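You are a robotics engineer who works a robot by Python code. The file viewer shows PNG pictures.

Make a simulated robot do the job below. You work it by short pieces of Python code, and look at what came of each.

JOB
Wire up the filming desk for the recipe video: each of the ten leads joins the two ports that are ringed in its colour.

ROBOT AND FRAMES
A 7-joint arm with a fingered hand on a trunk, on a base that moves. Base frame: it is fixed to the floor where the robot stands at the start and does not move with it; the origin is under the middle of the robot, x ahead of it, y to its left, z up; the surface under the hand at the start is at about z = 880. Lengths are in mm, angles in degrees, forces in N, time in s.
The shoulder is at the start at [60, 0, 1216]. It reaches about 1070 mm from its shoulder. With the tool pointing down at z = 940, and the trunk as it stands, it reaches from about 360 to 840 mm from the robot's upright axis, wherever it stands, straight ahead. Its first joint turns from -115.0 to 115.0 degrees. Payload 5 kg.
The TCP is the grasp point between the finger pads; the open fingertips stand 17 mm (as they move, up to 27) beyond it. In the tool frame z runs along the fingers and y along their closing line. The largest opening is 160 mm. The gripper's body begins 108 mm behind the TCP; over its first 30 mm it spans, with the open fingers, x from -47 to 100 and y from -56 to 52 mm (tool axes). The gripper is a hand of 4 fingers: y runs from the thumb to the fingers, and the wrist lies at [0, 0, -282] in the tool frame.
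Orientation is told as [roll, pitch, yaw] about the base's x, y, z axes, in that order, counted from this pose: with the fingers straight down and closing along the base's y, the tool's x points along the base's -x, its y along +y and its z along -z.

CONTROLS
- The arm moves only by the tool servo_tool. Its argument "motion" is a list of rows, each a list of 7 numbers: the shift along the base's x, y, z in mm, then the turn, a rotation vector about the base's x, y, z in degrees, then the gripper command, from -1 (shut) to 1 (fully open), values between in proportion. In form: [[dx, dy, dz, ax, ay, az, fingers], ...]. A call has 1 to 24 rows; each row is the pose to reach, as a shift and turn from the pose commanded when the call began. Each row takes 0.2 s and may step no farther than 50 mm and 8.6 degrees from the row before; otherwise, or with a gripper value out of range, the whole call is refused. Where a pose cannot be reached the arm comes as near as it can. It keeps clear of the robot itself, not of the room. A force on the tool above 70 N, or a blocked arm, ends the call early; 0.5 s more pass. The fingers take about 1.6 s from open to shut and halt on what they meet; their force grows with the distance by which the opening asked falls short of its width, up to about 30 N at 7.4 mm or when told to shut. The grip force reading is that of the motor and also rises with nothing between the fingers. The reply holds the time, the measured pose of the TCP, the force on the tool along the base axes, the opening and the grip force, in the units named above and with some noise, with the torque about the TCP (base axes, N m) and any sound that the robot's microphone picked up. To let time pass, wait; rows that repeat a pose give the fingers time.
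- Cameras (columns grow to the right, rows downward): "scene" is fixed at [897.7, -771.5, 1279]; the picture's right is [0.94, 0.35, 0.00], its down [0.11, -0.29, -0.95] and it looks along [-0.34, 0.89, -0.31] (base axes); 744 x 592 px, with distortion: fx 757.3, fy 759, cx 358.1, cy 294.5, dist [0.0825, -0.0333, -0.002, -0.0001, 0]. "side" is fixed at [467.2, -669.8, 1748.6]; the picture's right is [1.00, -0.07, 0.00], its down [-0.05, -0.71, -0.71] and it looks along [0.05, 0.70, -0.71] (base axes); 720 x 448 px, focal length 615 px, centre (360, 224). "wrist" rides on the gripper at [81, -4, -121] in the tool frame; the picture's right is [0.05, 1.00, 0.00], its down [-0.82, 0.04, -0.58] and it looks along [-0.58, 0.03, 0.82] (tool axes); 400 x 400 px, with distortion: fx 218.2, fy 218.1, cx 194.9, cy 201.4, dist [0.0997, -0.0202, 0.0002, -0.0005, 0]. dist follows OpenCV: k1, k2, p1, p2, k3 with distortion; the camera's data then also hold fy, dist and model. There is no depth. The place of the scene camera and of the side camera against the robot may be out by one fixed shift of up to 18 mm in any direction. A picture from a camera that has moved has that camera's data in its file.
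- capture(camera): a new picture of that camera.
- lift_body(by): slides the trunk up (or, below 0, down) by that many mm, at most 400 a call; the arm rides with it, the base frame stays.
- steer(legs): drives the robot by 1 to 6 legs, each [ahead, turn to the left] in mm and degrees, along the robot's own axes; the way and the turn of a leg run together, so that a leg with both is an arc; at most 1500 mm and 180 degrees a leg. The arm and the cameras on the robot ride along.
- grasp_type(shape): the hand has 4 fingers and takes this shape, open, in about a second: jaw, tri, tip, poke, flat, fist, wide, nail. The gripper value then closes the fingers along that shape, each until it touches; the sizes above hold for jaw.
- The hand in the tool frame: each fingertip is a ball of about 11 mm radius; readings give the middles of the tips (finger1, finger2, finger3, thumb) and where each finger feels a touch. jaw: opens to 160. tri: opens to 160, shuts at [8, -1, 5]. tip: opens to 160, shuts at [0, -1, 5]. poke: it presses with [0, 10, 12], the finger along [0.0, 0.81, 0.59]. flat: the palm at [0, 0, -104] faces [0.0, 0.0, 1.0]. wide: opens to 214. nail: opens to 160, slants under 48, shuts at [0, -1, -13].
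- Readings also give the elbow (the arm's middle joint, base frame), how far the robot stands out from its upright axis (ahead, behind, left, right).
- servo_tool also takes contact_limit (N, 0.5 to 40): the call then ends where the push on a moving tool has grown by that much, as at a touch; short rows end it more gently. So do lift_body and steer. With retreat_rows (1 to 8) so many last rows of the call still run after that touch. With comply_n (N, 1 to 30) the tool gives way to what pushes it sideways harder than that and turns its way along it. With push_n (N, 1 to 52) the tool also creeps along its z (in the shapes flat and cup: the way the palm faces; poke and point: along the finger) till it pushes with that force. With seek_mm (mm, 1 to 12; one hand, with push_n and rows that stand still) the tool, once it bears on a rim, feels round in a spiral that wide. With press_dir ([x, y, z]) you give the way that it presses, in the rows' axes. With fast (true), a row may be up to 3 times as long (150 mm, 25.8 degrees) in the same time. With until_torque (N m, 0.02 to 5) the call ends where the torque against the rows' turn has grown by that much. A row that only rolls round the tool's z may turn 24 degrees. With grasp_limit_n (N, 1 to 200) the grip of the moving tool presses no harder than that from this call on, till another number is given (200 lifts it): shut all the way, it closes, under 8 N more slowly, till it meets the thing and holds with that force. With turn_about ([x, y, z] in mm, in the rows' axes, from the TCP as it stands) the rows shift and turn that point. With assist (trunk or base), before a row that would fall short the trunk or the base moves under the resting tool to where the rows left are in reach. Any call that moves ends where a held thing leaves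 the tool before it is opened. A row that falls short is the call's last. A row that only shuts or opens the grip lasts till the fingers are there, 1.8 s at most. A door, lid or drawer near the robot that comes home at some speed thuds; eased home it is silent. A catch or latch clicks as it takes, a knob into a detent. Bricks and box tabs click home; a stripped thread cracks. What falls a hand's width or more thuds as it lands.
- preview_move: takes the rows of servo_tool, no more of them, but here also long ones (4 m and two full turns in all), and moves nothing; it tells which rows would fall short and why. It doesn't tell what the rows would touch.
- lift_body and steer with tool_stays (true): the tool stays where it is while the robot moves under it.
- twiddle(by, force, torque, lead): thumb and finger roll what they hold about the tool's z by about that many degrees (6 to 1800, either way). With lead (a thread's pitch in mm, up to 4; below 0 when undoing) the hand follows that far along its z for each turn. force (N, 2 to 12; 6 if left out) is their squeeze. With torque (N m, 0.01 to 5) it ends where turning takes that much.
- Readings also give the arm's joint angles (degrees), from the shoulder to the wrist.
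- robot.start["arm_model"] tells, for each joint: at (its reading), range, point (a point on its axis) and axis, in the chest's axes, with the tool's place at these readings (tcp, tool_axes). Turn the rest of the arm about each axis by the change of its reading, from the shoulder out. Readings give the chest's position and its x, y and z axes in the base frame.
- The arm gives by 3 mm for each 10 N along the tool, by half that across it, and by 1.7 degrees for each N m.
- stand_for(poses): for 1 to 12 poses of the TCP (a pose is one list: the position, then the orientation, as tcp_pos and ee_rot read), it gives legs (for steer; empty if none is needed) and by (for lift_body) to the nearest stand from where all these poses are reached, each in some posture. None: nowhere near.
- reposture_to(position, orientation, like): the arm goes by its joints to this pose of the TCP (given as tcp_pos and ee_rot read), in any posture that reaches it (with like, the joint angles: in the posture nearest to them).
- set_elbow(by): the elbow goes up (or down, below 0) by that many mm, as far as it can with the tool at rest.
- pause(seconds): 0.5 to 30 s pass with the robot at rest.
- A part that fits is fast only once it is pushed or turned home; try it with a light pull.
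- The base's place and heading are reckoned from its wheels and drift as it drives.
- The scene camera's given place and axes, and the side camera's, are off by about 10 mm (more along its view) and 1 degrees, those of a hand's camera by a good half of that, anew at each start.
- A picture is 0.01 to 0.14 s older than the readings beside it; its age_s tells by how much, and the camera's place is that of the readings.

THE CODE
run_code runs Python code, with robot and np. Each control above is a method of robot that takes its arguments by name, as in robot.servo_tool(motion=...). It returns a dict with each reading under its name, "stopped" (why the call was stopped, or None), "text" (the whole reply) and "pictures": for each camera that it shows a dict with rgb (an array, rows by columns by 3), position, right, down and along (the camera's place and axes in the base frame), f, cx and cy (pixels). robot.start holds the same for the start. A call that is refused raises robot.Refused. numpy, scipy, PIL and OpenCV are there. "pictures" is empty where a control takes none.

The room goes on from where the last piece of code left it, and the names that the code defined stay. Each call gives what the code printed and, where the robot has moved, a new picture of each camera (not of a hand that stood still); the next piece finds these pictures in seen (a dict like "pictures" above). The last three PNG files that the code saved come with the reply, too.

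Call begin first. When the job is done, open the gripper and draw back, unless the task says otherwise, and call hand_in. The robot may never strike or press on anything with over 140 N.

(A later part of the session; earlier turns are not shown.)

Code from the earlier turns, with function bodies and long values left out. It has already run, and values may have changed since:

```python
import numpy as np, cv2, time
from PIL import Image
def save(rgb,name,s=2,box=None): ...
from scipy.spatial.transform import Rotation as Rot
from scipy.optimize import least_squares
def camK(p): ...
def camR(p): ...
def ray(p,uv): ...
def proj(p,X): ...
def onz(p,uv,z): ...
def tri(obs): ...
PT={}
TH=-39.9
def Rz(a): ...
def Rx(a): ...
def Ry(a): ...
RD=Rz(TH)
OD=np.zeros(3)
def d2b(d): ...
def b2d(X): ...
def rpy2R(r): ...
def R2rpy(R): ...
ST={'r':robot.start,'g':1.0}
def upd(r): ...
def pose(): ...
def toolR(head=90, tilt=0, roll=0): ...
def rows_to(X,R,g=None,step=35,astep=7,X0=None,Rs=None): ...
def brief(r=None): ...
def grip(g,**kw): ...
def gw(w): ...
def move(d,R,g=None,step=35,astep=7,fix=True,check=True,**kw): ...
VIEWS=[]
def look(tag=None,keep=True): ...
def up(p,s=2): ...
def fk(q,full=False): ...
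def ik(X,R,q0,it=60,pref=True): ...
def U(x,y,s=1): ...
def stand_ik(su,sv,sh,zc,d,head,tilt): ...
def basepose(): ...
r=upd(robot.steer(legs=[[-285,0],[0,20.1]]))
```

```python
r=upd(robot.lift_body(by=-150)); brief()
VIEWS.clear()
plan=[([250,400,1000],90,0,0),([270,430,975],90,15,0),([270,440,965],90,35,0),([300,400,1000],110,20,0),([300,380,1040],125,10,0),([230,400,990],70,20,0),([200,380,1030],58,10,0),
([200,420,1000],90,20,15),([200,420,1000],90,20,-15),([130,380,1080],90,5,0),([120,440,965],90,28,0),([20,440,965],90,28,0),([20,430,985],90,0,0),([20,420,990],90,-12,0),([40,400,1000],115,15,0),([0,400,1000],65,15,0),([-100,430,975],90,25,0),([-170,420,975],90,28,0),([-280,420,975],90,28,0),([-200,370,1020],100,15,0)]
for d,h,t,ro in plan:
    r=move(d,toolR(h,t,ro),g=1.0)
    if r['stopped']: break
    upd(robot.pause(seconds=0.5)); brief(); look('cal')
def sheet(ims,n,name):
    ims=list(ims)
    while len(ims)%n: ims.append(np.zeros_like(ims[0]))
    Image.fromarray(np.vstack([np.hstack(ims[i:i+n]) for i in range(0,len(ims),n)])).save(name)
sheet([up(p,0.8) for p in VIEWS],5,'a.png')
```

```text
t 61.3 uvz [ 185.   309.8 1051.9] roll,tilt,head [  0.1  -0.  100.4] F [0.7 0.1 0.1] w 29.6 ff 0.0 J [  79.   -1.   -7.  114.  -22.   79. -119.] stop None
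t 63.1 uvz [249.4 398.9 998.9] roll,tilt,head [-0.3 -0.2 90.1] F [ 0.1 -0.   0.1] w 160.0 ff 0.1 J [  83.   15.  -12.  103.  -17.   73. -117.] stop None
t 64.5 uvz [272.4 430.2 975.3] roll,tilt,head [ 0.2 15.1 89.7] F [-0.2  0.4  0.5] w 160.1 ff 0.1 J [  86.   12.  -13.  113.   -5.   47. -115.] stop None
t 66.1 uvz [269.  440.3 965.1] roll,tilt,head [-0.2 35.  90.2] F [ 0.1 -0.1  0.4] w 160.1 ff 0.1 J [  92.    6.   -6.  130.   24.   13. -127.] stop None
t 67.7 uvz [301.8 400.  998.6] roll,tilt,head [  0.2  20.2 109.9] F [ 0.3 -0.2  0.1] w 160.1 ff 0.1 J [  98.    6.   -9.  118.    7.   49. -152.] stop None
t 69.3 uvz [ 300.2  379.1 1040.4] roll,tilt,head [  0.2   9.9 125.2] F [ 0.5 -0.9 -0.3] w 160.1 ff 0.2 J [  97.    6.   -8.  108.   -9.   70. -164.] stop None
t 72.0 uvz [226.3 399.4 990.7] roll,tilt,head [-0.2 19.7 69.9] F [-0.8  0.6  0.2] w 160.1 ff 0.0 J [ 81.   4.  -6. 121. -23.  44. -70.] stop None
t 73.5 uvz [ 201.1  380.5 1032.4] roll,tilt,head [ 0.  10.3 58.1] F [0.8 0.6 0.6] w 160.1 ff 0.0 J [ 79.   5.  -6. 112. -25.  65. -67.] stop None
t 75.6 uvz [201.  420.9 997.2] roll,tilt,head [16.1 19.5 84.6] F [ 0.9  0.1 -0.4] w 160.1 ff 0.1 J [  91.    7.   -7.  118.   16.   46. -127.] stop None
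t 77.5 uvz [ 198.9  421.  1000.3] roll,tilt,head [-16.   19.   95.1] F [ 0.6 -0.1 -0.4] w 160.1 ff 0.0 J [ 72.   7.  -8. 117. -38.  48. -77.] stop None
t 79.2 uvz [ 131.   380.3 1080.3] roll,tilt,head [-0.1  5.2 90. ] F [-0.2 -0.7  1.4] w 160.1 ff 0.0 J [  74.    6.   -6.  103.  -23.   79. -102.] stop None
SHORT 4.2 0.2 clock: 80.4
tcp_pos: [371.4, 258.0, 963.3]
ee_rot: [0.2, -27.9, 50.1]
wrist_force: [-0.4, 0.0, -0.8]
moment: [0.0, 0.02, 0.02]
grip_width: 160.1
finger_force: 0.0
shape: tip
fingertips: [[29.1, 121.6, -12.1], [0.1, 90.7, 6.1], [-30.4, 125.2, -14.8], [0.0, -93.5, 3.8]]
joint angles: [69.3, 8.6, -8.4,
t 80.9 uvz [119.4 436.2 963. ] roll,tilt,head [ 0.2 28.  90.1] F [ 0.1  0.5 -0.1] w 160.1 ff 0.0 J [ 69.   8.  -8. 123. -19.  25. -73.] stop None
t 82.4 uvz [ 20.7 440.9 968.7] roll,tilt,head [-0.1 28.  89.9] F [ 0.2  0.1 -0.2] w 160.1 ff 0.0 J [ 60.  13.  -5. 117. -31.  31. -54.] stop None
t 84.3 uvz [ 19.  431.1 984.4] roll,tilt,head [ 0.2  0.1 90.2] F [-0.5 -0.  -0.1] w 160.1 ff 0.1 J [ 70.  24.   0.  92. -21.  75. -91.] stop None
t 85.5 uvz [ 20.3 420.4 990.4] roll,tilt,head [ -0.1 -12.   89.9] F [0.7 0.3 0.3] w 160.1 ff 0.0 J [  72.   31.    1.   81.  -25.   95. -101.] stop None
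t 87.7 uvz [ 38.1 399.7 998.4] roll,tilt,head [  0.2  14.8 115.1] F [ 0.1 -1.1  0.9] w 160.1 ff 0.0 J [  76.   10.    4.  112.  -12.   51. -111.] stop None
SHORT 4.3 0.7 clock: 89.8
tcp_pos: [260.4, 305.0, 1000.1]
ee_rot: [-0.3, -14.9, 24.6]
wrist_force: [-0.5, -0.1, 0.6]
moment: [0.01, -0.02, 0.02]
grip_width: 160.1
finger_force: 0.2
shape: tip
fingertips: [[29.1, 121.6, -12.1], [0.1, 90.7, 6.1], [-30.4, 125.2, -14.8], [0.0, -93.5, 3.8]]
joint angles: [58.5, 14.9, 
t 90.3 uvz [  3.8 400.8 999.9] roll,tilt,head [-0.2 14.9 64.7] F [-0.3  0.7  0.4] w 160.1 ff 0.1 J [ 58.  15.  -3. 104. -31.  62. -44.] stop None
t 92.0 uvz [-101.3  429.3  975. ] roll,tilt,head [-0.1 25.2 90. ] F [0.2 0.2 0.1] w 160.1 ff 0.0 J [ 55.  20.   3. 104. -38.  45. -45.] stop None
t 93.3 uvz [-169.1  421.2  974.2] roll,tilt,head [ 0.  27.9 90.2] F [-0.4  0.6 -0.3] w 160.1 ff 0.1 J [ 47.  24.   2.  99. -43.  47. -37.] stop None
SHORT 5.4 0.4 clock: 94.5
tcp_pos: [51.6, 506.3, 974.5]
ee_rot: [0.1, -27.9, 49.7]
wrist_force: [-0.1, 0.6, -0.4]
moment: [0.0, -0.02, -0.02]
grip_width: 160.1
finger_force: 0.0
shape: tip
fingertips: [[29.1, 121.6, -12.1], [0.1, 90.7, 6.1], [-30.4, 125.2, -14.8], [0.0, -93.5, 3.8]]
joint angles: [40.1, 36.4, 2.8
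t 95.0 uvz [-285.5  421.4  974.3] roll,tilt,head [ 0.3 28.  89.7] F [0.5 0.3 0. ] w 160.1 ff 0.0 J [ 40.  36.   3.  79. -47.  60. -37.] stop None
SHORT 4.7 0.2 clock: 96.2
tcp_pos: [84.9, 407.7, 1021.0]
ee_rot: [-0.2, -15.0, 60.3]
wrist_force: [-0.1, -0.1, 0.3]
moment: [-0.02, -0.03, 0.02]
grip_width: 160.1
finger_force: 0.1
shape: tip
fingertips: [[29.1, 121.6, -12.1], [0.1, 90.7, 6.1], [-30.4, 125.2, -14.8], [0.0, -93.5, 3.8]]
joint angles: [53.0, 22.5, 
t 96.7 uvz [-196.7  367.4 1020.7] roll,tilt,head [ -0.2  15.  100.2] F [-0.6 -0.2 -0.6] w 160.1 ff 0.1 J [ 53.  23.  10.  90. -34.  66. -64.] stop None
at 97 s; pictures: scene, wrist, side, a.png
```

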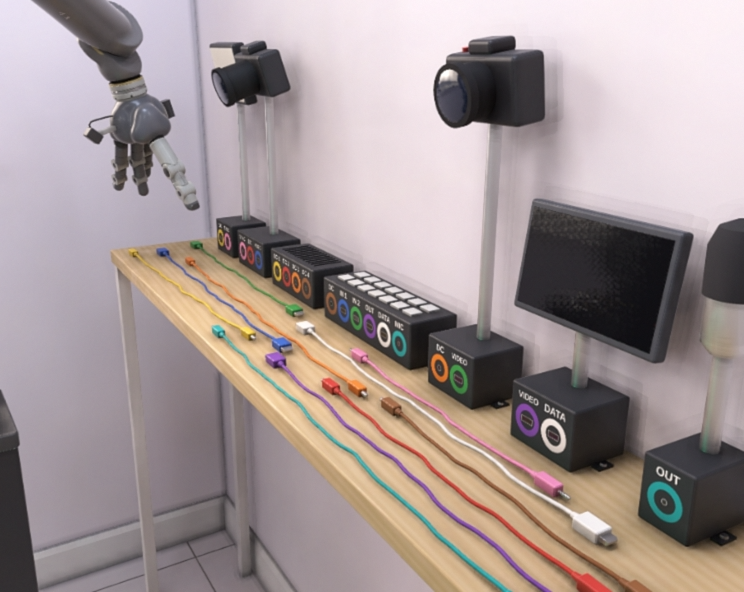

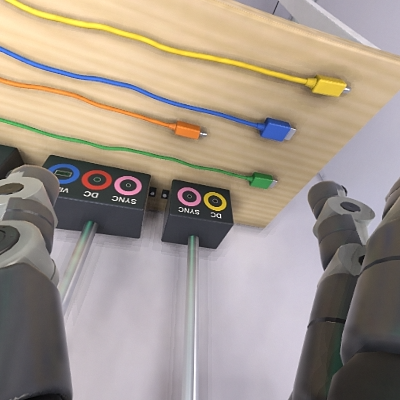

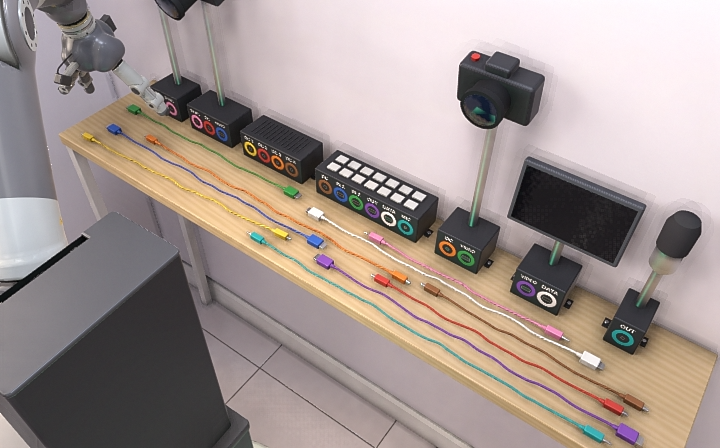

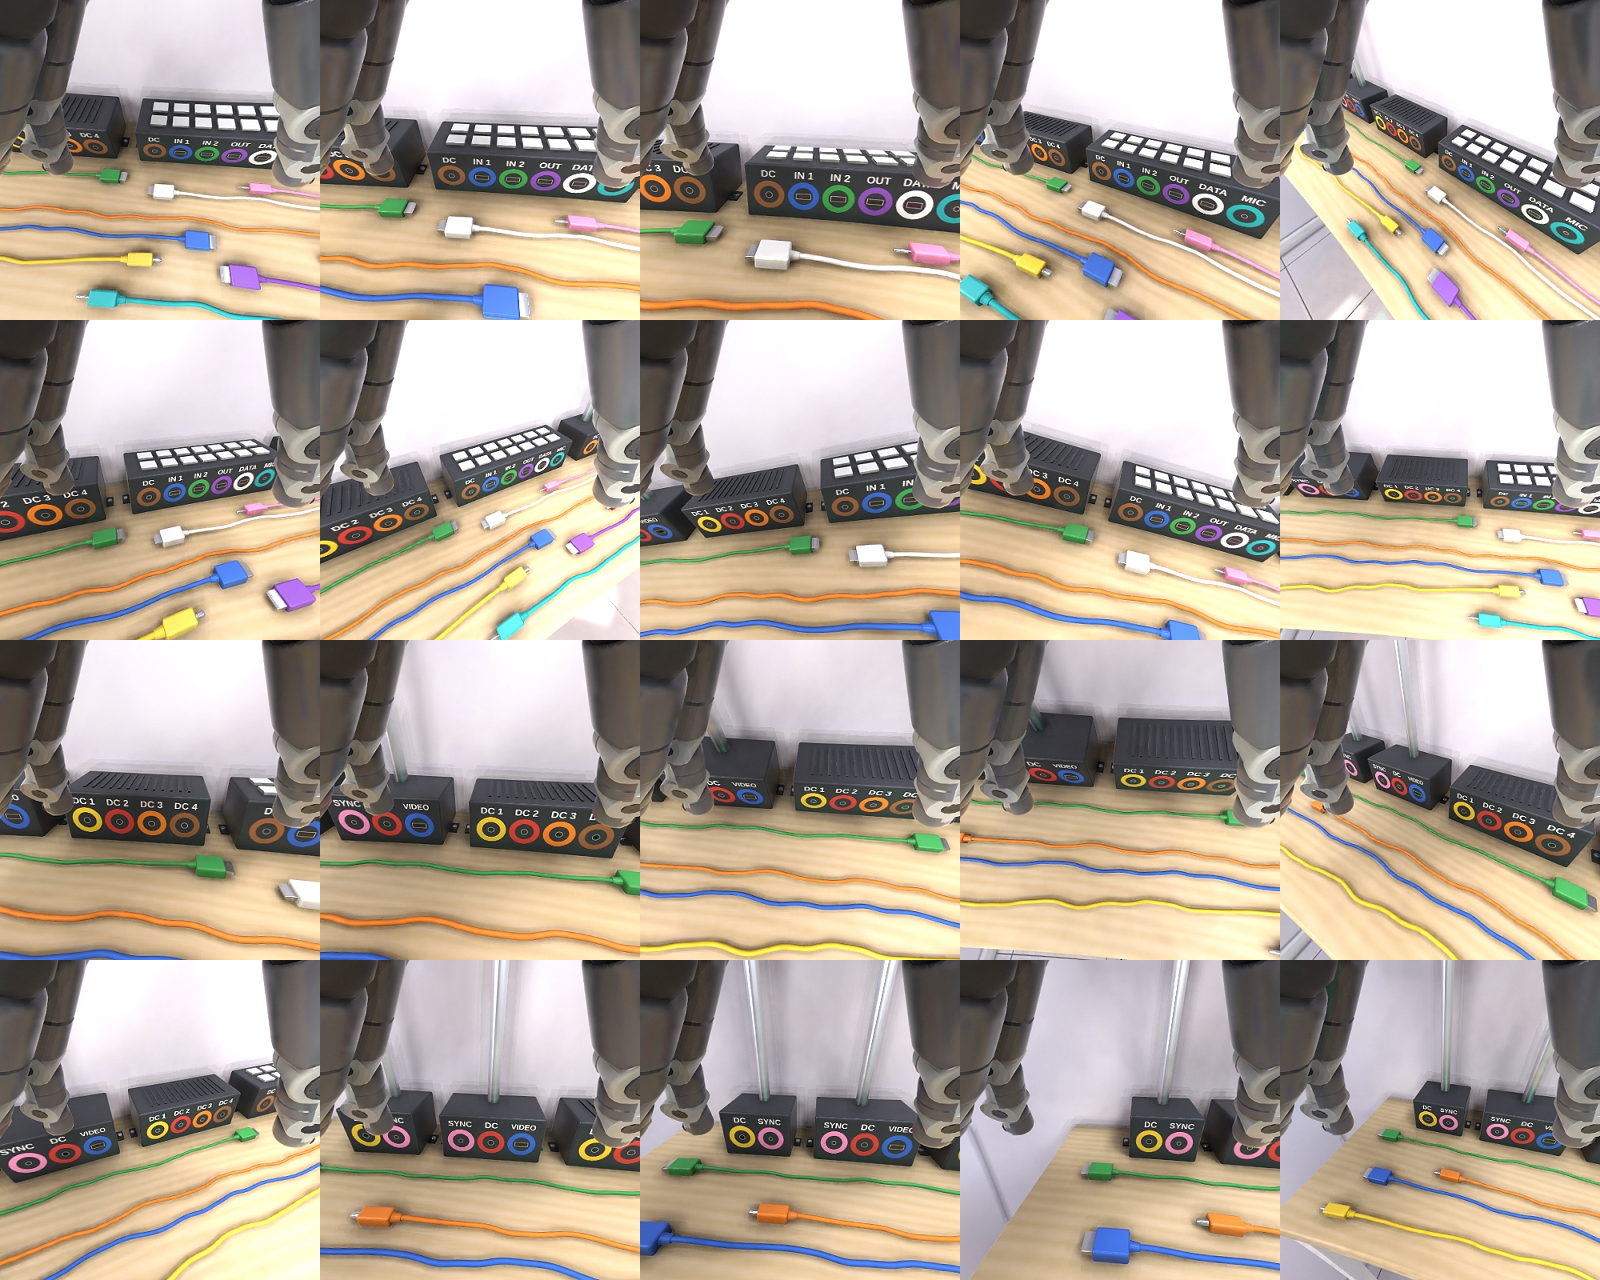

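```python
from scipy import ndimage as ndi
PK=list(PT.keys())
PD={k:np.array([b2d(PT[k])[0],513.,906.]) for k in PK}
# nominal hand-eye from data
hs=[(p['R'].T@(p['position']-p['X']), p['R'].T@camR(p).T) for p in VIEWS]
HE_t0=np.mean([h[0] for h in hs],0); HE_R0=Rot.from_matrix(np.array([h[1] for h in hs])).mean().as_matrix()
print(HE_t0,np.std([h[0] for h in hs],0).round(2)*10, np.round(HE_R0*100))
print([round(np.degrees(Rot.from_matrix(h[1]@HE_R0.T).magnitude()),2) for h in hs])
HE={'t':HE_t0.copy(),'R':HE_R0.copy()}
WK,WD=camK(VIEWS[0])
def pix(Xc):
    Xc=np.asarray(Xc,float);x=Xc[...,0]/Xc[...,2];y=Xc[...,1]/Xc[...,2];r2=x*x+y*y
    k1,k2,p1,p2,k3=WD;f=1+k1*r2+k2*r2*r2
    xd=x*f+2*p1*x*y+p2*(r2+2*x*x);yd=y*f+p1*(r2+2*y*y)+2*p2*x*y
    o=np.stack([WK[0,0]*xd+WK[0,2],WK[1,1]*yd+WK[1,2]],-1)
    o[(Xc[...,2]<10)|(r2>2.2)]=-999
    return o
def campose(p,he=None):
    he=he or HE
    # camera position and axes (columns) in the desk frame
    return b2d(p['X']+p['R']@he['t']), RD.T@p['R']@he['R']
def projd(p,d,he=None):
    c,Rc=campose(p,he); return pix((np.asarray(d,float)-c)@Rc)
def rayd(p,uv):
    c,Rc=campose(p);x=cv2.undistortPointsIter(np.array([[uv]],float),WK,WD,None,None,(3,50,1e-9))[0,0]
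    r=Rc@np.array([x[0],x[1],1.]);return c,r/np.linalg.norm(r)
def hit(p,uv,ax,val):
    c,r=rayd(p,uv);return c+r*(val-c[ax])/r[ax]
def sample(p,pts,interp=cv2.INTER_CUBIC):
    uv=projd(p,pts).astype(np.float32)
    return cv2.remap(np.ascontiguousarray(p['rgb']),uv[...,0],uv[...,1],interp,borderValue=0)
def facepatch(p,c,hw=30,hh=30,s=3):
    a=np.arange(-hw*s,hw*s+1)/s;b=np.arange(-hh*s,hh*s+1)/s
    uu,zz=np.meshgrid(a,-b);return sample(p,np.stack([c[0]+uu,c[1]+0*uu,c[2]+zz],-1))
sheet([facepatch(VIEWS[i],[250,513,910],130,50,3) for i in (0,1,2,3,5,7)],2,'a.png')
```

```text
[  80.8   -4.  -121. ] [7.2 7.4 6.5] [[  5. -82. -58.]
 [100.   4.   3.]
 [ -0. -58.  82.]]
[np.float64(0.04), np.float64(0.13), np.float64(0.08), np.float64(0.11), np.float64(0.06), np.float64(0.16), np.float64(0.11), np.float64(0.04), np.float64(0.2), np.float64(0.19), np.float64(0.08), np.float64(0.16), np.float64(0.06), np.float64(0.13), np.float64(0.21), np.float64(0.12), np.float64(0.09), np.float64(0.18), np.float64(0.12), np.float64(0.06)]
at 97 s; pictures: a.png
```

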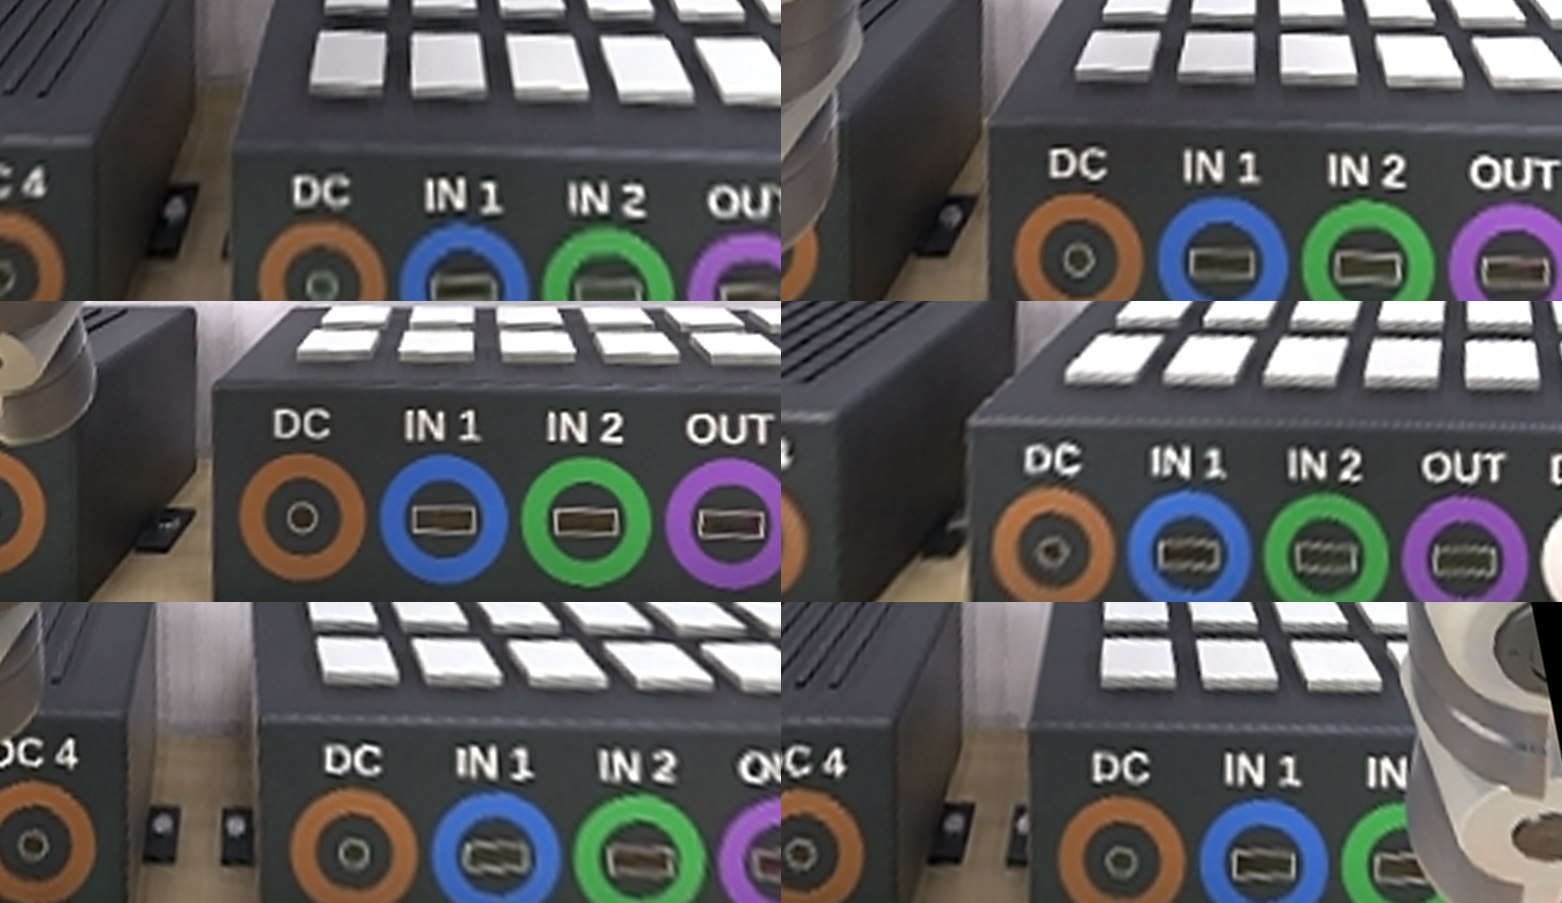

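```python
def trid(obs):
    A=np.zeros((3,3));b=np.zeros(3)
    for p,uv in obs:
        o,r=rayd(p,uv);M=np.eye(3)-np.outer(r,r);A+=M;b+=M@o
    X=np.linalg.solve(A,b)
    return X,np.array([float(np.linalg.norm(projd(p,X[None])[0]-uv)) for p,uv in obs])
obs=[]
for i,(x,y) in zip((0,1,2,3,5,7),[(322,287),(1078-781,259),(302,518-301),(1052-781,551-301),(354,854-602),(1121-781,861-602)]):
    obs.append((VIEWS[i],projd(VIEWS[i],np.array([[250-130+x/3,513,960-y/3]]))[0]))
print(trid(obs))
np.set_printoptions(precision=2)
a=[];b=[];c=[];d=[]
for i in range(8):
    r=upd(robot.pause(seconds=0.5));a.append(r['tcp_pos']);c.append(r['ee_rot'])
    p=robot.capture(camera='wrist')['pictures']['wrist'];b.append(p['position']);d.append(p['along'])
print(np.std(a,0),np.std(c,0),np.std(b,0),np.degrees(np.std(d,0)));print(np.array(b))
print(robot.capture(camera='wrist')['text'])
```

```text
(array([230.8, 477.8, 909.1]), array([1.1, 1.5, 1.5, 0.7, 1.2, 1.7]))
[0. 0. 0.] [0. 0. 0.] [0.04 0.   0.  ] [0. 0. 0.]
[[  34.4  310.  1116.5]
 [  34.3  310.  1116.5]
 [  34.4  310.  1116.5]
 [  34.4  310.  1116.5]
 [  34.4  310.  1116.5]
 [  34.4  310.  1116.5]
 [  34.4  310.  1116.5]
 [  34.3  310.  1116.5]]
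taken
at 101 s; pictures: scene, wrist, side
```

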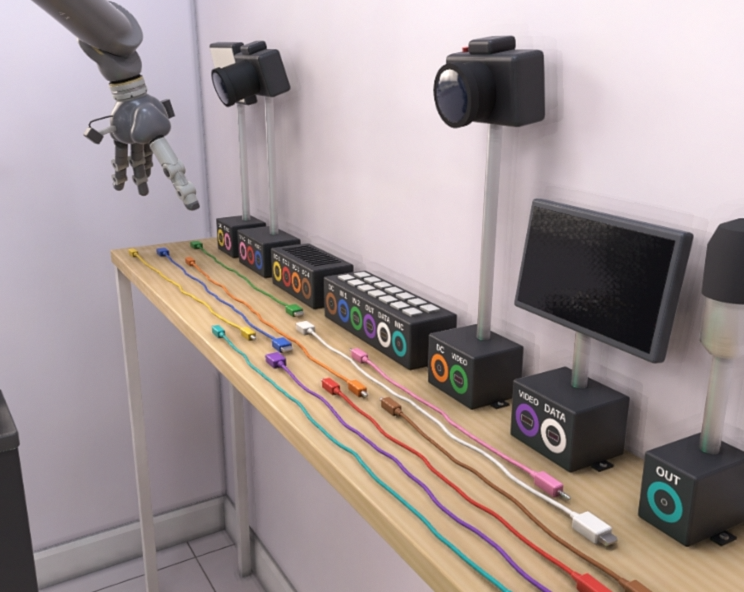

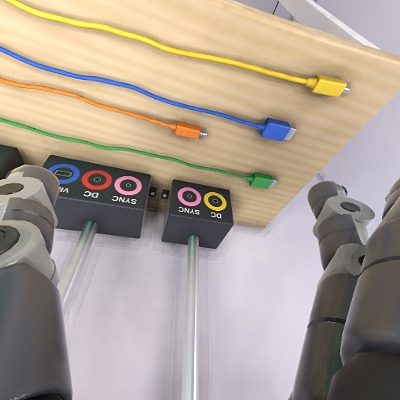

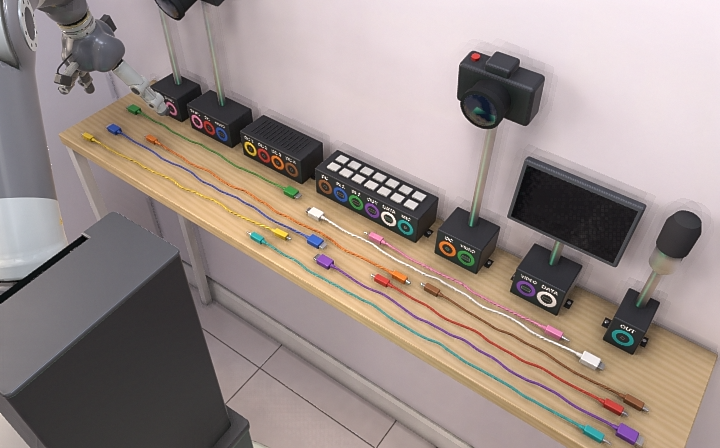

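```python
# rough second point: yellow ring of the light, in views 18,19,17
def mont(i,x,y): return U(x-320*(i%5),y-320*(i//5),0.8)
X2,e=trid([(VIEWS[17],mont(17,740,1135)),(VIEWS[18],mont(18,1148,1141)),(VIEWS[19],mont(19,1426,1119)),(VIEWS[16],mont(16,367,1136))]);print(X2,e)
X1=trid(obs)[0]
dirn=(X1-X2)[:2];ang=np.degrees(np.arctan2(dirn[1],dirn[0]));print(ang,np.linalg.norm(dirn))
# re-seat the desk frame: nS at (170,513)
def reseat(dang,d_old,d_new):
    global RD,OD,TH
    Xb=d2b(d_old); TH=TH+dang; RD=Rz(TH); OD=Xb-RD@np.array(d_new,float); OD[2]=0
reseat(ang,X1,[170,513,X1[2]]); print(TH,OD,basepose())
for k in PK: PD[k][2]=909
sheet([facepatch(VIEWS[i],[u,513,915],130,40,3) for i,u in ((0,250),(2,250),(3,250),(4,250),(10,50),(12,0),(17,-250),(19,-250))],2,'a.png')
```

```text
[-254.96  490.35  911.56] [2.19 1.11 0.41 2.02]
-1.4772120815522327 485.9485690821671
-41.37721208155223 [ 16.92 -54.06   0.  ] (np.float64(228.73055856931273), np.float64(-61.499207329077976), np.float64(181.67721208155223))
at 101 s; pictures: a.png
```

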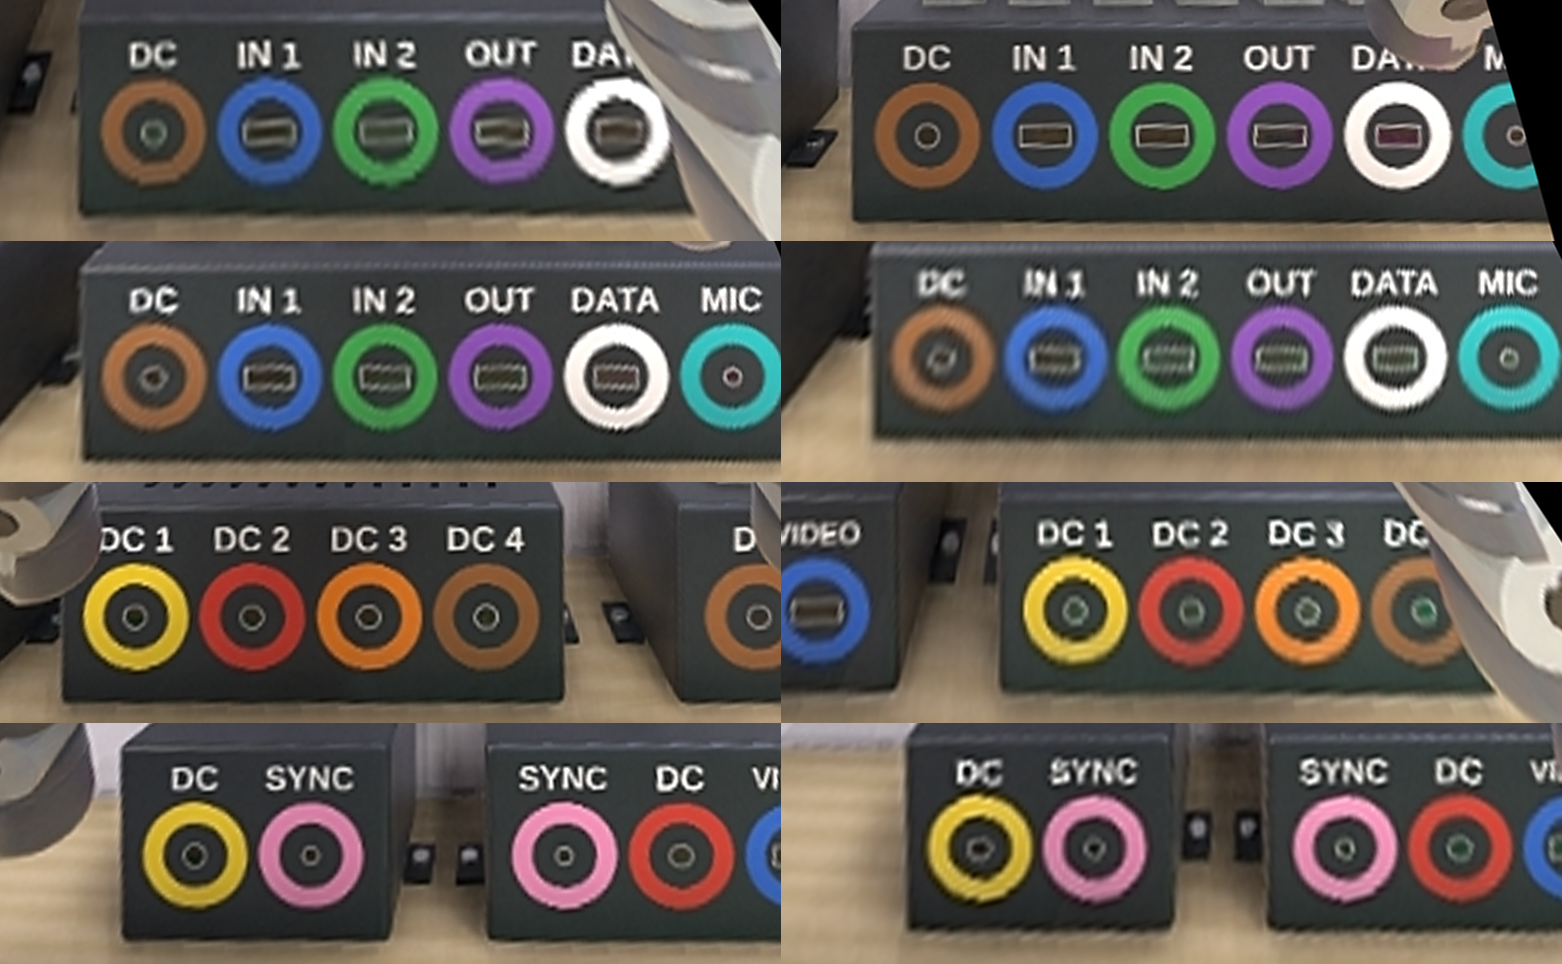

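```python
u0={k:PD[k][0] for k in PK}
for k in PK: PD[k][0]=170+(u0[k]-170.2)*486/513.7
COL={'y':(225,195,50),'p':(235,140,190),'r':(200,60,55),'b':(60,105,200),'o':(240,135,40),'n':(155,100,60),'g':(65,165,75),'v':(150,85,195),'w':(245,240,240),'t':(55,185,185)}
RO,RI=17.3,11.0
def findring(p,k,c=None,search=10,dbg=False,minfrac=0.6):
    c=np.array(PD[k] if c is None else c,float); s=2; hw=int(21+search)
    uv=projd(p,c[None])[0]
    if not(10<uv[0]<390 and 10<uv[1]<390): return None
    im=facepatch(p,c,hw,hw,s).astype(float)
    col=np.array(COL[k[0]],float)
    n=np.linalg.norm(im,axis=2)+1e-6; cs=(im@col)/n/np.linalg.norm(col)
    m=((cs>(0.992 if k[0]=='w' else 0.975))&(n>np.linalg.norm(col)*0.6)).astype(np.float32)
    yy,xx=np.mgrid[-20*s:20*s+1,-20*s:20*s+1]/s;rr=np.hypot(xx,yy)
    T=((rr>RI+1)&(rr<RO-1)).astype(np.float32);T/=T.sum();N=(((rr>8)&(rr<RI-.7))|((rr>RO+.7)&(rr<RO+2.2))).astype(np.float32);T-=N/N.sum()
    sc=cv2.matchTemplate(m,T,cv2.TM_CCORR);iy,ix=np.unravel_index(sc.argmax(),sc.shape)
    if sc.max()<0.3: return None
    c=c+[(ix+20*s)/s-hw,0,hw-(iy+20*s)/s]
    th=np.linspace(0,2*np.pi,72,endpoint=False);rs=np.arange(8,20.6,0.125)
    for it in range(2):
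        pts=np.stack([c[0]+np.cos(th)[:,None]*rs,c[1]+0*th[:,None]*rs,c[2]+np.sin(th)[:,None]*rs],-1)
        pr=sample(p,pts).astype(float)
        mid=pr[:,(rs>13)&(rs<15.5)].mean(1); rc=np.median(mid[(mid@col)/(np.linalg.norm(mid,axis=1)+1e-6)/np.linalg.norm(col)>0.97],0) if ((mid@col)/(np.linalg.norm(mid,axis=1)+1e-6)/np.linalg.norm(col)>0.97).any() else col
        bg=np.array([58,60,62.]);d=rc-bg;f=((pr-bg)@d)/(d@d)
        E=[]
        for i in range(len(th)):
            if np.linalg.norm(mid[i]-rc)>0.22*np.linalg.norm(d): continue
            j0=np.searchsorted(rs,14.2)
            for sg,w in((1,0),(-1,1)):
                j=j0
                while 0<j<len(rs)-1 and f[i,j]>0.5: j+=sg
                if not(0<j<len(rs)-1) or j==j0: continue
                jj=min(max(j+sg*8,0),len(rs)-1)
                if np.linalg.norm(pr[i,jj]-bg)>0.3*np.linalg.norm(d)+15: continue
                r_=rs[j]-sg*0.125*(0.5-f[i,j])/(f[i,j-sg]-f[i,j]);E.append((th[i],r_,w))
        if len(E)<144*minfrac*0.6: return None
        E=np.array(E);A=np.c_[np.cos(E[:,0]),np.sin(E[:,0]),1-E[:,2],E[:,2],np.cos(2*E[:,0])*E[:,1]/14,np.sin(2*E[:,0])*E[:,1]/14]
        w=np.ones(len(E));reg=np.diag([0,0,.3,.3,2,2]);pri=np.array([0,0,RO,RI,0,0])
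        for _ in range(5):
            x=np.linalg.solve((A*w[:,None]).T@A+reg,(A*w[:,None]).T@E[:,1]+reg@pri);res=E[:,1]-A@x;w=1/(1+(res/0.35)**2)
        c=c+[x[0],0,x[1]]
    good=(np.abs(res)<0.6).sum()/144
    if good<minfrac: return None
    return dict(uv=projd(p,c[None])[0],c=c,ro=x[2],ri=x[3],q=good)
OBS=[]
for i,p in enumerate(VIEWS):
    s=''
    for k in PK:
        o=findring(p,k)
        if o: OBS.append((i,k,o['uv'],o));s+=f" {k}:{o['c'][0]-PD[k][0]:.1f},{o['c'][2]-PD[k][2]:.1f}"
    print(i,s)
print(len(OBS),np.mean([o[3]['ro'] for o in OBS]),np.mean([o[3]['ri'] for o in OBS]))
```

```text
0  nP:-1.1,2.2 nS:1.1,2.3 bS:2.1,2.5 gS:4.1,2.5 vS:5.4,2.7 wS:5.3,2.6
1  oP:-3.7,1.1 nS:-1.2,0.9 bS:0.3,1.0 gS:2.7,0.8 vS:4.6,0.9 wS:5.1,0.8
2  oP:-3.4,1.0 nP:-4.3,1.1 nS:-1.3,1.1 bS:0.1,1.1 gS:2.5,1.0 vS:4.4,1.0 wS:4.9,1.0
3  oP:1.2,0.8 nP:-0.2,0.9 nS:1.4,1.0 bS:2.1,0.9 gS:3.8,1.0 vS:5.0,1.0 wS:4.8,1.0 tS:5.9,1.1
4  oP:6.1,7.0 nP:3.9,7.0 nS:3.8,7.2 bS:3.7,7.2 gS:4.7,7.3 vS:5.2,7.3 wS:4.2,7.3 tS:4.5,7.4
5  oP:-3.5,-0.5 nS:-0.5,-0.8 bS:1.3,-1.0 gS:4.0,-1.1 vS:6.3,-1.3 wS:7.3,-1.4 tS:9.7,-1.5
6  rP:-5.7,-1.7 oP:-3.5,-1.7 nP:-3.9,-1.7 nS:0.1,-1.8 bS:1.8,-1.7 gS:4.5,-1.8 vS:6.6,-1.9 wS:7.4,-1.8 tS:9.6,-1.9
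7  bC:-5.1,-1.0 yP:-2.6,-0.9 rP:-2.3,-0.9 oP:-0.5,-0.7 nP:-1.4,-0.6 nS:1.7,-0.6 bS:3.0,-0.6
8  oP:-0.6,3.4 nP:-1.8,3.3 nS:0.5,3.4 bS:1.6,3.4 gS:3.8,3.4 vS:5.4,3.4 wS:5.7,3.4 tS:7.4,3.4
9  pC:-1.4,2.2 yP:0.1,2.1 rP:0.1,2.1 oP:1.6,2.0 nP:0.4,2.0 nS:2.6,2.0 bS:3.6,1.9 gS:5.6,1.9
10  bC:-5.7,1.2 yP:-2.9,1.3 rP:-2.4,1.3 oP:-0.4,1.3 nP:-1.0,1.4 nS:2.7,1.3
11  pC:-2.8,1.4 rC:-2.5,1.4 bC:-2.6,1.4 yP:0.2,1.4 rP:0.7,1.5 oP:2.8,1.5 nP:2.3,1.4
12  rC:-1.9,3.6 bC:-2.2,3.5 yP:-0.0,3.5 rP:0.2,3.4 oP:1.9,3.4 nP:0.9,3.3
13  rC:-0.3,7.1 bC:-0.8,7.0 yP:0.5,7.0 rP:0.4,7.0 oP:1.7,7.0 nP:0.3,6.8
14  pL:2.2,4.2 pC:-1.7,4.3 rC:-1.7,4.3 bC:-2.0,4.4 yP:-0.5,4.4 rP:-0.7,4.5 oP:0.5,4.5 nP:-0.8,4.4
15  pC:-4.5,0.4 rC:-3.7,0.2 bC:-3.1,0.1 yP:0.5,-0.2 rP:1.4,-0.3 oP:3.7,-0.5 nP:3.4,-0.5 nS:7.7,-0.8
16  yL:0.4,2.7 pL:2.0,2.8 pC:-0.7,2.8 rC:-0.1,2.9 bC:0.2,2.9 yP:3.4,2.9
17  yL:1.0,2.1 pL:2.7,2.1 pC:0.3,2.0 rC:1.2,2.0 bC:1.7,2.0
18  yL:1.7,1.5 pL:3.7,1.5
19  yL:2.3,4.6 pL:3.7,4.5 pC:0.2,4.6 rC:0.5,4.6 bC:0.3,4.7
133 17.374592913032046 10.763386643614341
at 101 s; pictures: none, as the robot has not moved
```

```python
for p in VIEWS:
    p['Xt'],p['Rt']=p['X'],p['R']
def campose_from(p):
    R=camR(p).T; Uu,_,Vt=np.linalg.svd(R); R=Uu@Vt@HE_R0.T; return np.array(p['position'])-R@HE_t0,R
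KS=sorted({o[1] for o in OBS},key=lambda k:PD[k][0])
def fitBA(mode):
    for p in VIEWS:
        Xc,Rc=campose_from(p)
        if mode=='tcp': p['X'],p['R']=p['Xt'],p['Rt']
        elif mode=='cam': p['X'],p['R']=Xc,Rc
        else: p['X'],p['R']=(Xc+p['Xt'])/2,Rot.from_matrix([Rc,p['Rt']]).mean().as_matrix()
    def un(x):
        he={'t':HE_t0+x[:3],'R':HE_R0@Rot.from_rotvec(x[3:6],degrees=True).as_matrix()}
        return he,{k:np.array([PD[k][0]+x[9+j],513+x[6]+x[7]*(PD[k][0]-170)/1000,909+x[8]]) for j,k in enumerate(KS)}
    def f(x):
        he,Q=un(x)
        return np.concatenate([projd(VIEWS[i],Q[k][None],he)[0]-uv for i,k,uv,_ in OBS])
    s=least_squares(f,np.zeros(9+len(KS)))
    cov=np.linalg.inv(s.jac.T@s.jac)*np.mean(s.fun**2)*6
    print(mode,'rms',np.sqrt(np.mean(s.fun**2)).round(3),s.x[:9],'sd',np.sqrt(np.diag(cov))[:9]);return s,un(s.x)
for m in('tcp','cam','mean'): s,(he,Q)=fitBA(m)
print(np.diff([Q[k][0] for k in KS]))
```

```text
tcp rms 0.58 [-2.13  4.49  5.42 -0.16  0.24  0.13  0.3  -2.89  0.86] sd [1.07 1.03 1.05 0.2  0.15 0.09 0.49 1.23 0.88]
cam rms 0.54 [-2.82  4.9   6.01 -0.18  0.13  0.12  0.91 -3.7   0.75] sd [1.   0.96 0.98 0.19 0.14 0.09 0.46 1.14 0.82]
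mean rms 0.433 [-2.48  4.68  5.72 -0.17  0.19  0.12  0.6  -3.29  0.8 ] sd [0.8  0.77 0.78 0.15 0.11 0.07 0.37 0.92 0.66]
[37.99 83.68 37.93 37.81 84.98 37.74 38.17 38.01 88.2  38.23 37.86 38.04 37.98 38.04]
at 101 s; pictures: none, as the robot has not moved
```

```python
HE.update(he)
x=s.x
reseat(np.degrees(x[7]/1000),Q['nS'],[170,513,Q['nS'][2]])
du=170-Q['nS'][0]
for k in KS: PD[k]=np.array([Q[k][0]+du,513,909.8])
for grp in (['yL','pL'],['pC','rC','bC'],['yP','rP','oP','nP'],['nS','bS','gS','vS','wS','tS']):
    m=np.mean([PD[k][0]-38*i for i,k in enumerate(grp)])
    for i,k in enumerate(grp): PD[k][0]=m+38*i
for k in PK:
    if k not in KS: PD[k]=np.array([PD['tS'][0]+(u0[k]-u0['tS'])*38/39.8,513,909.8])
print({k:round(PD[k][0],1) for k in PK},basepose())
def look(tag=None,keep=False):
    r=robot.capture(camera='wrist'); p=dict(r['pictures']['wrist'])
    Xt,Rt=pose(); Xc,Rc=campose_from(p)
    if np.linalg.norm(Xt-Xc)<3.5: p['X'],p['R']=(Xc+Xt)/2,Rot.from_matrix([Rc,Rt]).mean().as_matrix()
    else: p['X'],p['R']=Xc,Rc
    p['tag']=tag; p['tips']=ST['r']['fingertips']
    if keep: VIEWS.append(p)
    return p
# commanded-pose tracking
CMD={}
def sync(): CMD['X'],CMD['R']=pose()
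def servo(rows,**kw):
    r=upd(robot.servo_tool(motion=[[float(v) for v in w] for w in rows],**kw)); ST['g']=rows[-1][6]
    l=np.array(rows[-1],float)
    CMD['X']=CMD['X']+l[:3];CMD['R']=Rot.from_rotvec(l[3:6],degrees=True).as_matrix()@CMD['R']
    if r['stopped'] or 'push_n' in kw or 'comply_n' in kw: sync()
    return r
def move(d,R=None,g=None,step=35,astep=7,quiet=False,**kw):
    X=d2b(d); R=CMD['R'] if R is None else R
    if g is not None: ST['g']=g
    while True:
        rows=rows_to(X,R,ST['g'],step,astep,CMD['X'],CMD['R'])
        r=servo(rows[:24],**kw)
        if r['stopped']:
            if not quiet: print('STOP',r['stopped'])
            return r
        if len(rows)<=24: break
    x,Rr=pose(); e=np.linalg.norm(x-X); a=np.degrees(Rot.from_matrix(R@Rr.T).magnitude())
    if (e>4 or a>2) and not quiet: print('SHORT',round(e,1),round(a,1))
    return r
def cur(): return b2d(CMD['X'])
def toppatch(p,c,hw,hh,s=4,head=0):
    a=np.arange(-hw*s,hw*s+1)/s;b=np.arange(-hh*s,hh*s+1)/s
    aa,bb=np.meshgrid(a,-b);ch,sh=np.cos(np.radians(head)),np.sin(np.radians(head))
    return sample(p,np.stack([c[0]+aa*ch-bb*sh,c[1]+aa*sh+bb*ch,c[2]+0*aa],-1))
sync()
out=[]
for d,t in [([-60,380,1000],0),([130,370,940],-20),([130,440,960],-20),([180,400,930],20)]:
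    move(d,toolR(90,t)); brief(); out.append(look())
sheet([up(p,2) for p in out],2,'a.png')
```

```text
{'yL': np.float64(-314.5), 'pL': np.float64(-276.5), 'pC': np.float64(-193.0), 'rC': np.float64(-155.0), 'bC': np.float64(-117.0), 'yP': np.float64(-32.2), 'rP': np.float64(5.8), 'oP': np.float64(43.8), 'nP': np.float64(81.8), 'nS': np.float64(170.1), 'bS': np.float64(208.1), 'gS': np.float64(246.1), 'vS': np.float64(284.1), 'wS': np.float64(322.1), 'tS': np.float64(360.1), 'oC': np.float64(449.1), 'gC': np.float64(486.9), 'vM': np.float64(602.5), 'wM': np.float64(639.7), 'tM': np.float64(769.8)} (np.float64(235.7737867680931), np.float64(-61.889413333073186), np.float64(181.86582803539798))
t 102.4 uvz [ -61.56  378.01 1001.6 ] roll,tilt,head [ 0.4   0.2  89.87] F [ 0.26 -0.44 -0.6 ] w 160.1 ff 0.1 J [ 68.  15.   5. 103. -22.  73. -81.] stop None
t 104.0 uvz [130.72 369.02 938.4 ] roll,tilt,head [  0.2  -20.2   90.27] F [-0.27  0.3  -0.5 ] w 160.1 ff 0.1 J [  87.   24.   -1.  102.  -24.   88. -112.] stop None
t 105.1 uvz [131.09 440.05 961.8 ] roll,tilt,head [  0.1  -20.3   90.17] F [ 0.25 -0.58  0.4 ] w 160.1 ff 0.1 J [  87.   32.   -1.   86.  -28.   99. -117.] stop None
t 106.7 uvz [180.18 401.11 931.3 ] roll,tilt,head [ 0.2  20.1  89.97] F [-0.09 -0.35 -0.4 ] w 160.1 ff 0.1 J [  90.    4.   -4.  132.   -5.   28. -100.] stop None
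at 107 s; pictures: scene, wrist, side, a.png
```

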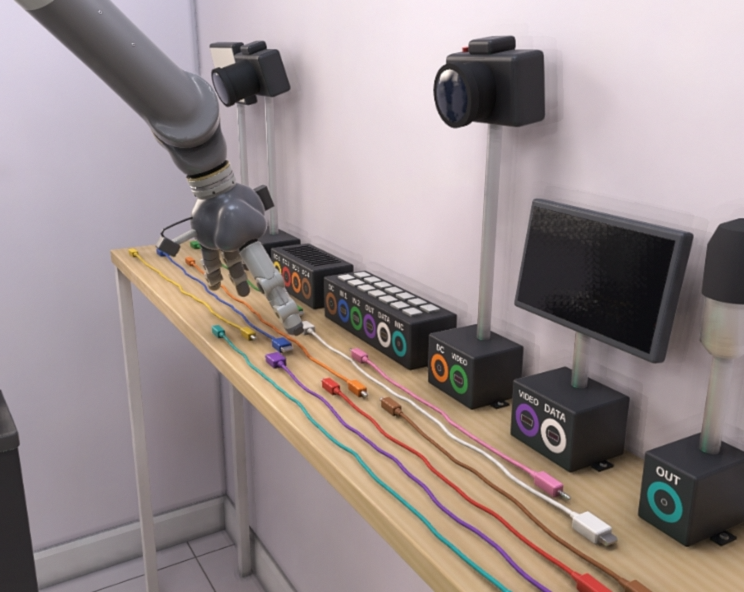

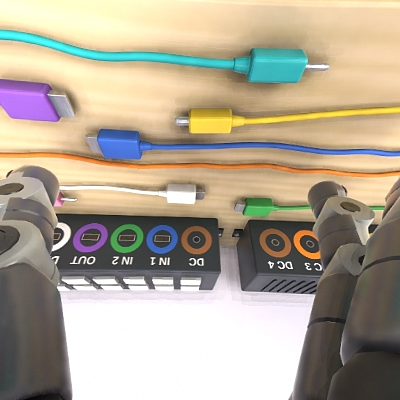

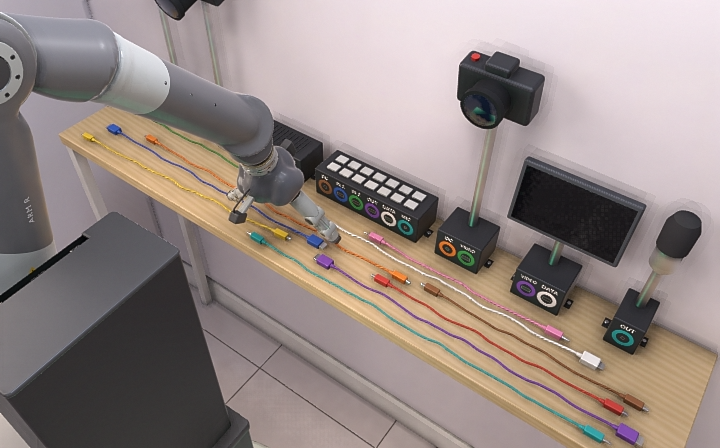

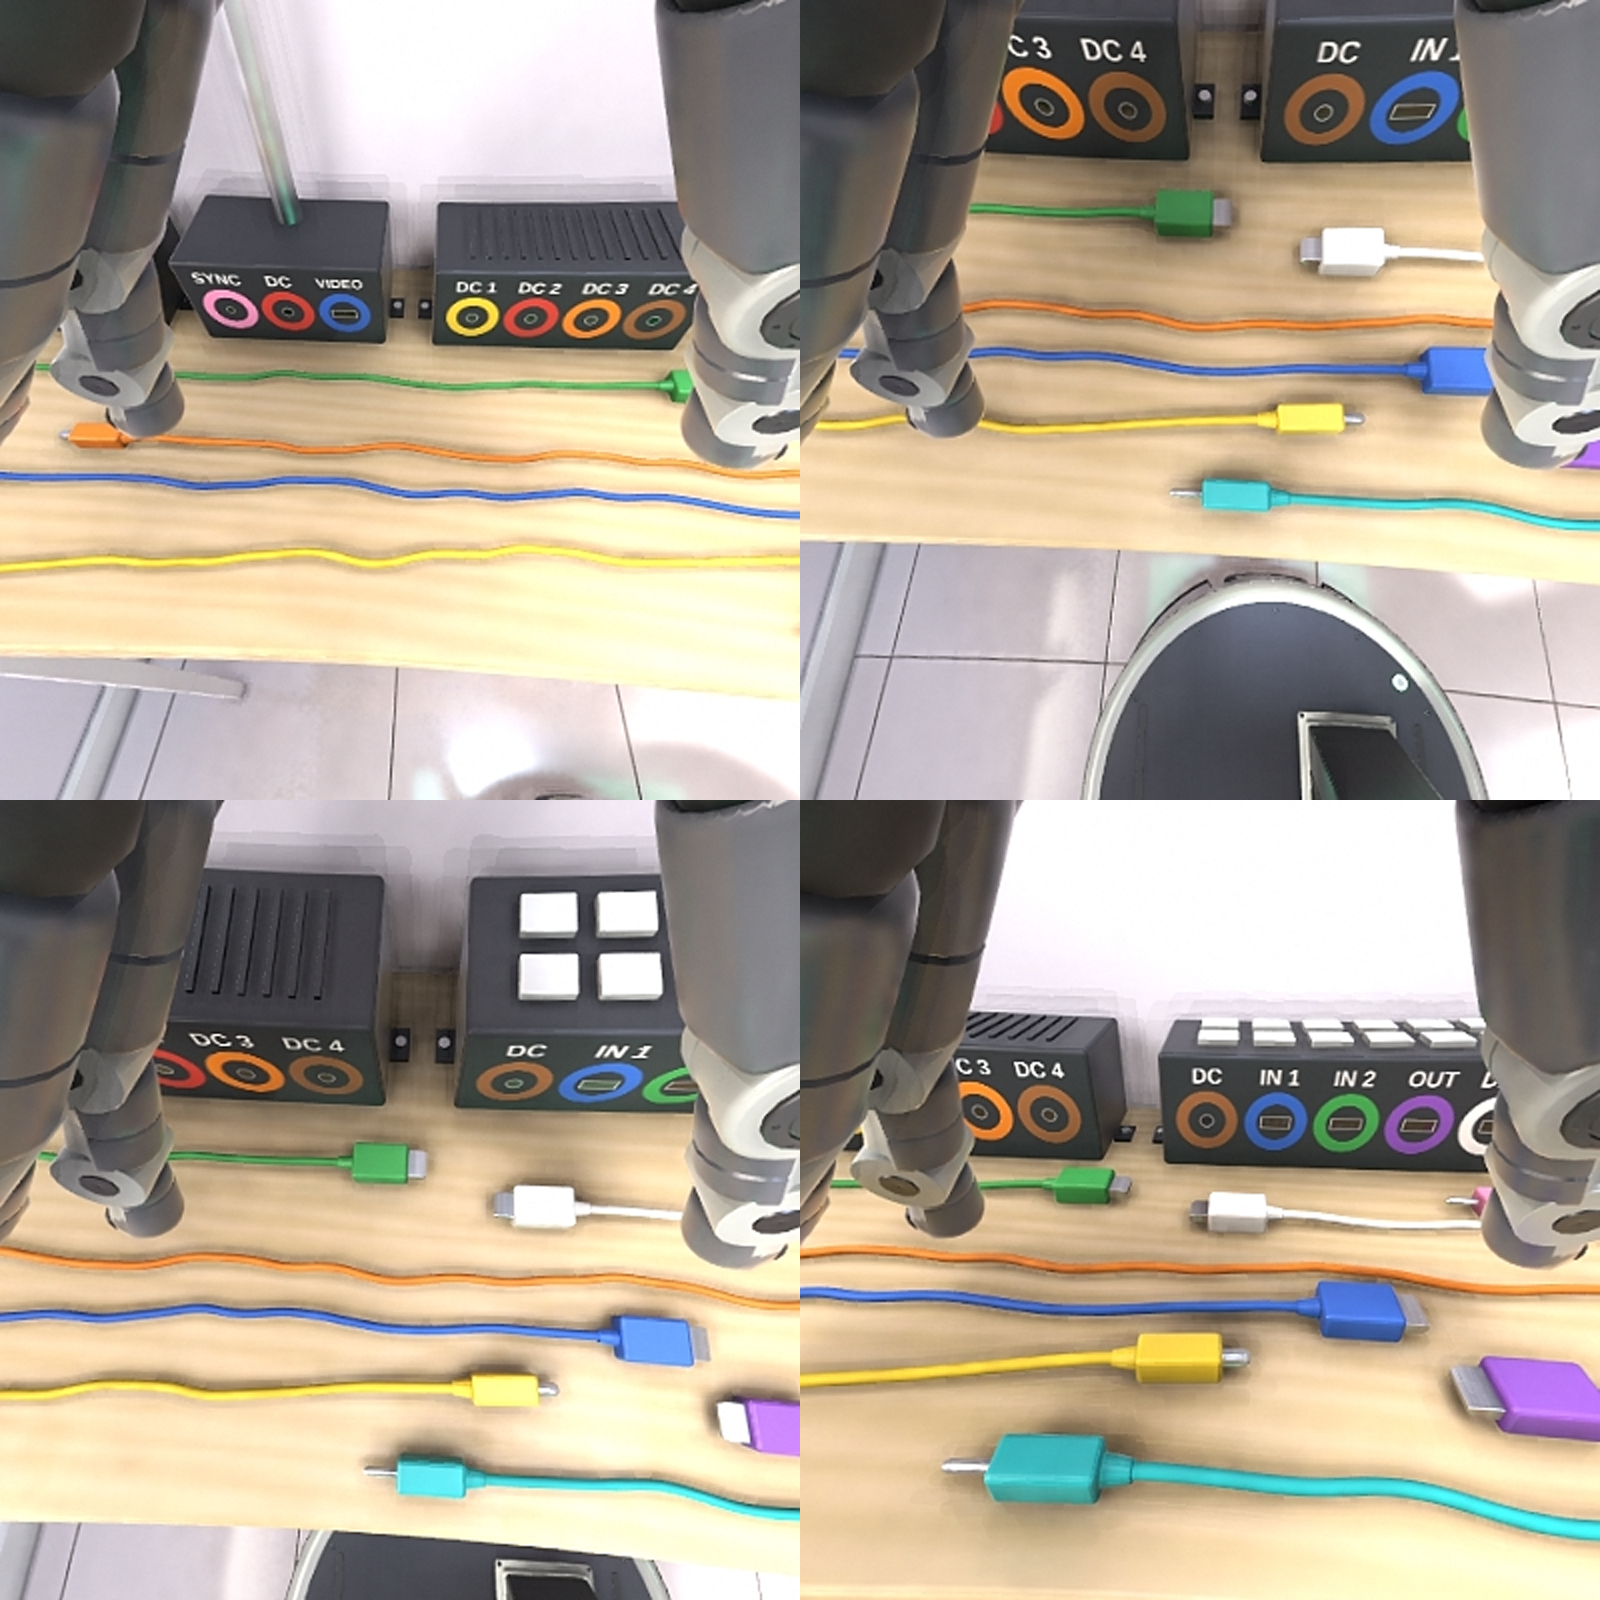

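```python
def grid(im,s,hw,hh,step=5):
    im=im.copy()
    for a in range(-hw//step*step,hw+1,step):
        x=int((a+hw)*s); cv2.line(im,(x,0),(x,14 if a%10==0 else 7),(0,0,0),1)
    for b in range(-hh//step*step,hh+1,step):
        y=int((hh-b)*s); cv2.line(im,(0,y),(14 if b%10==0 else 7,y),(0,0,0),1)
    return im
pl={'teal':[(1,1237,495),(2,432,1476),(3,1045,1458)],'yel':[(1,1312,416),(2,505,1389),(3,1178,1348)],'blue':[(2,655,1338),(3,1365,1300)],'green':[(1,1184,210),(2,380,1160),(3,1087,1178)],'white':[(1,1352,248),(2,545,1202),(3,1237,1203)]}
ims=[]
for n,L in pl.items():
    ob=[(out[i],U(x-800*(i%2),y-800*(i//2),2)) for i,x,y in L]
    X,e=trid(ob);print(n,X,e)
    for p,_ in (ob+ob)[:3]: ims.append(grid(toppatch(p,X,32,18,8),8,32,18))
sheet(ims,3,'a.png')
```

```text
teal [137.62 344.08 889.39] [0.82 1.51 1.68]
yel [168.12 378.06 889.63] [0.38 0.66 0.91]
blue [233.46 403.32 888.92] [0.75 0.77]
green [107.54 480.4  887.74] [1.58 0.52 0.92]
white [187.81 461.08 889.13] [2.04 1.61 0.84]
at 107 s; pictures: a.png
```

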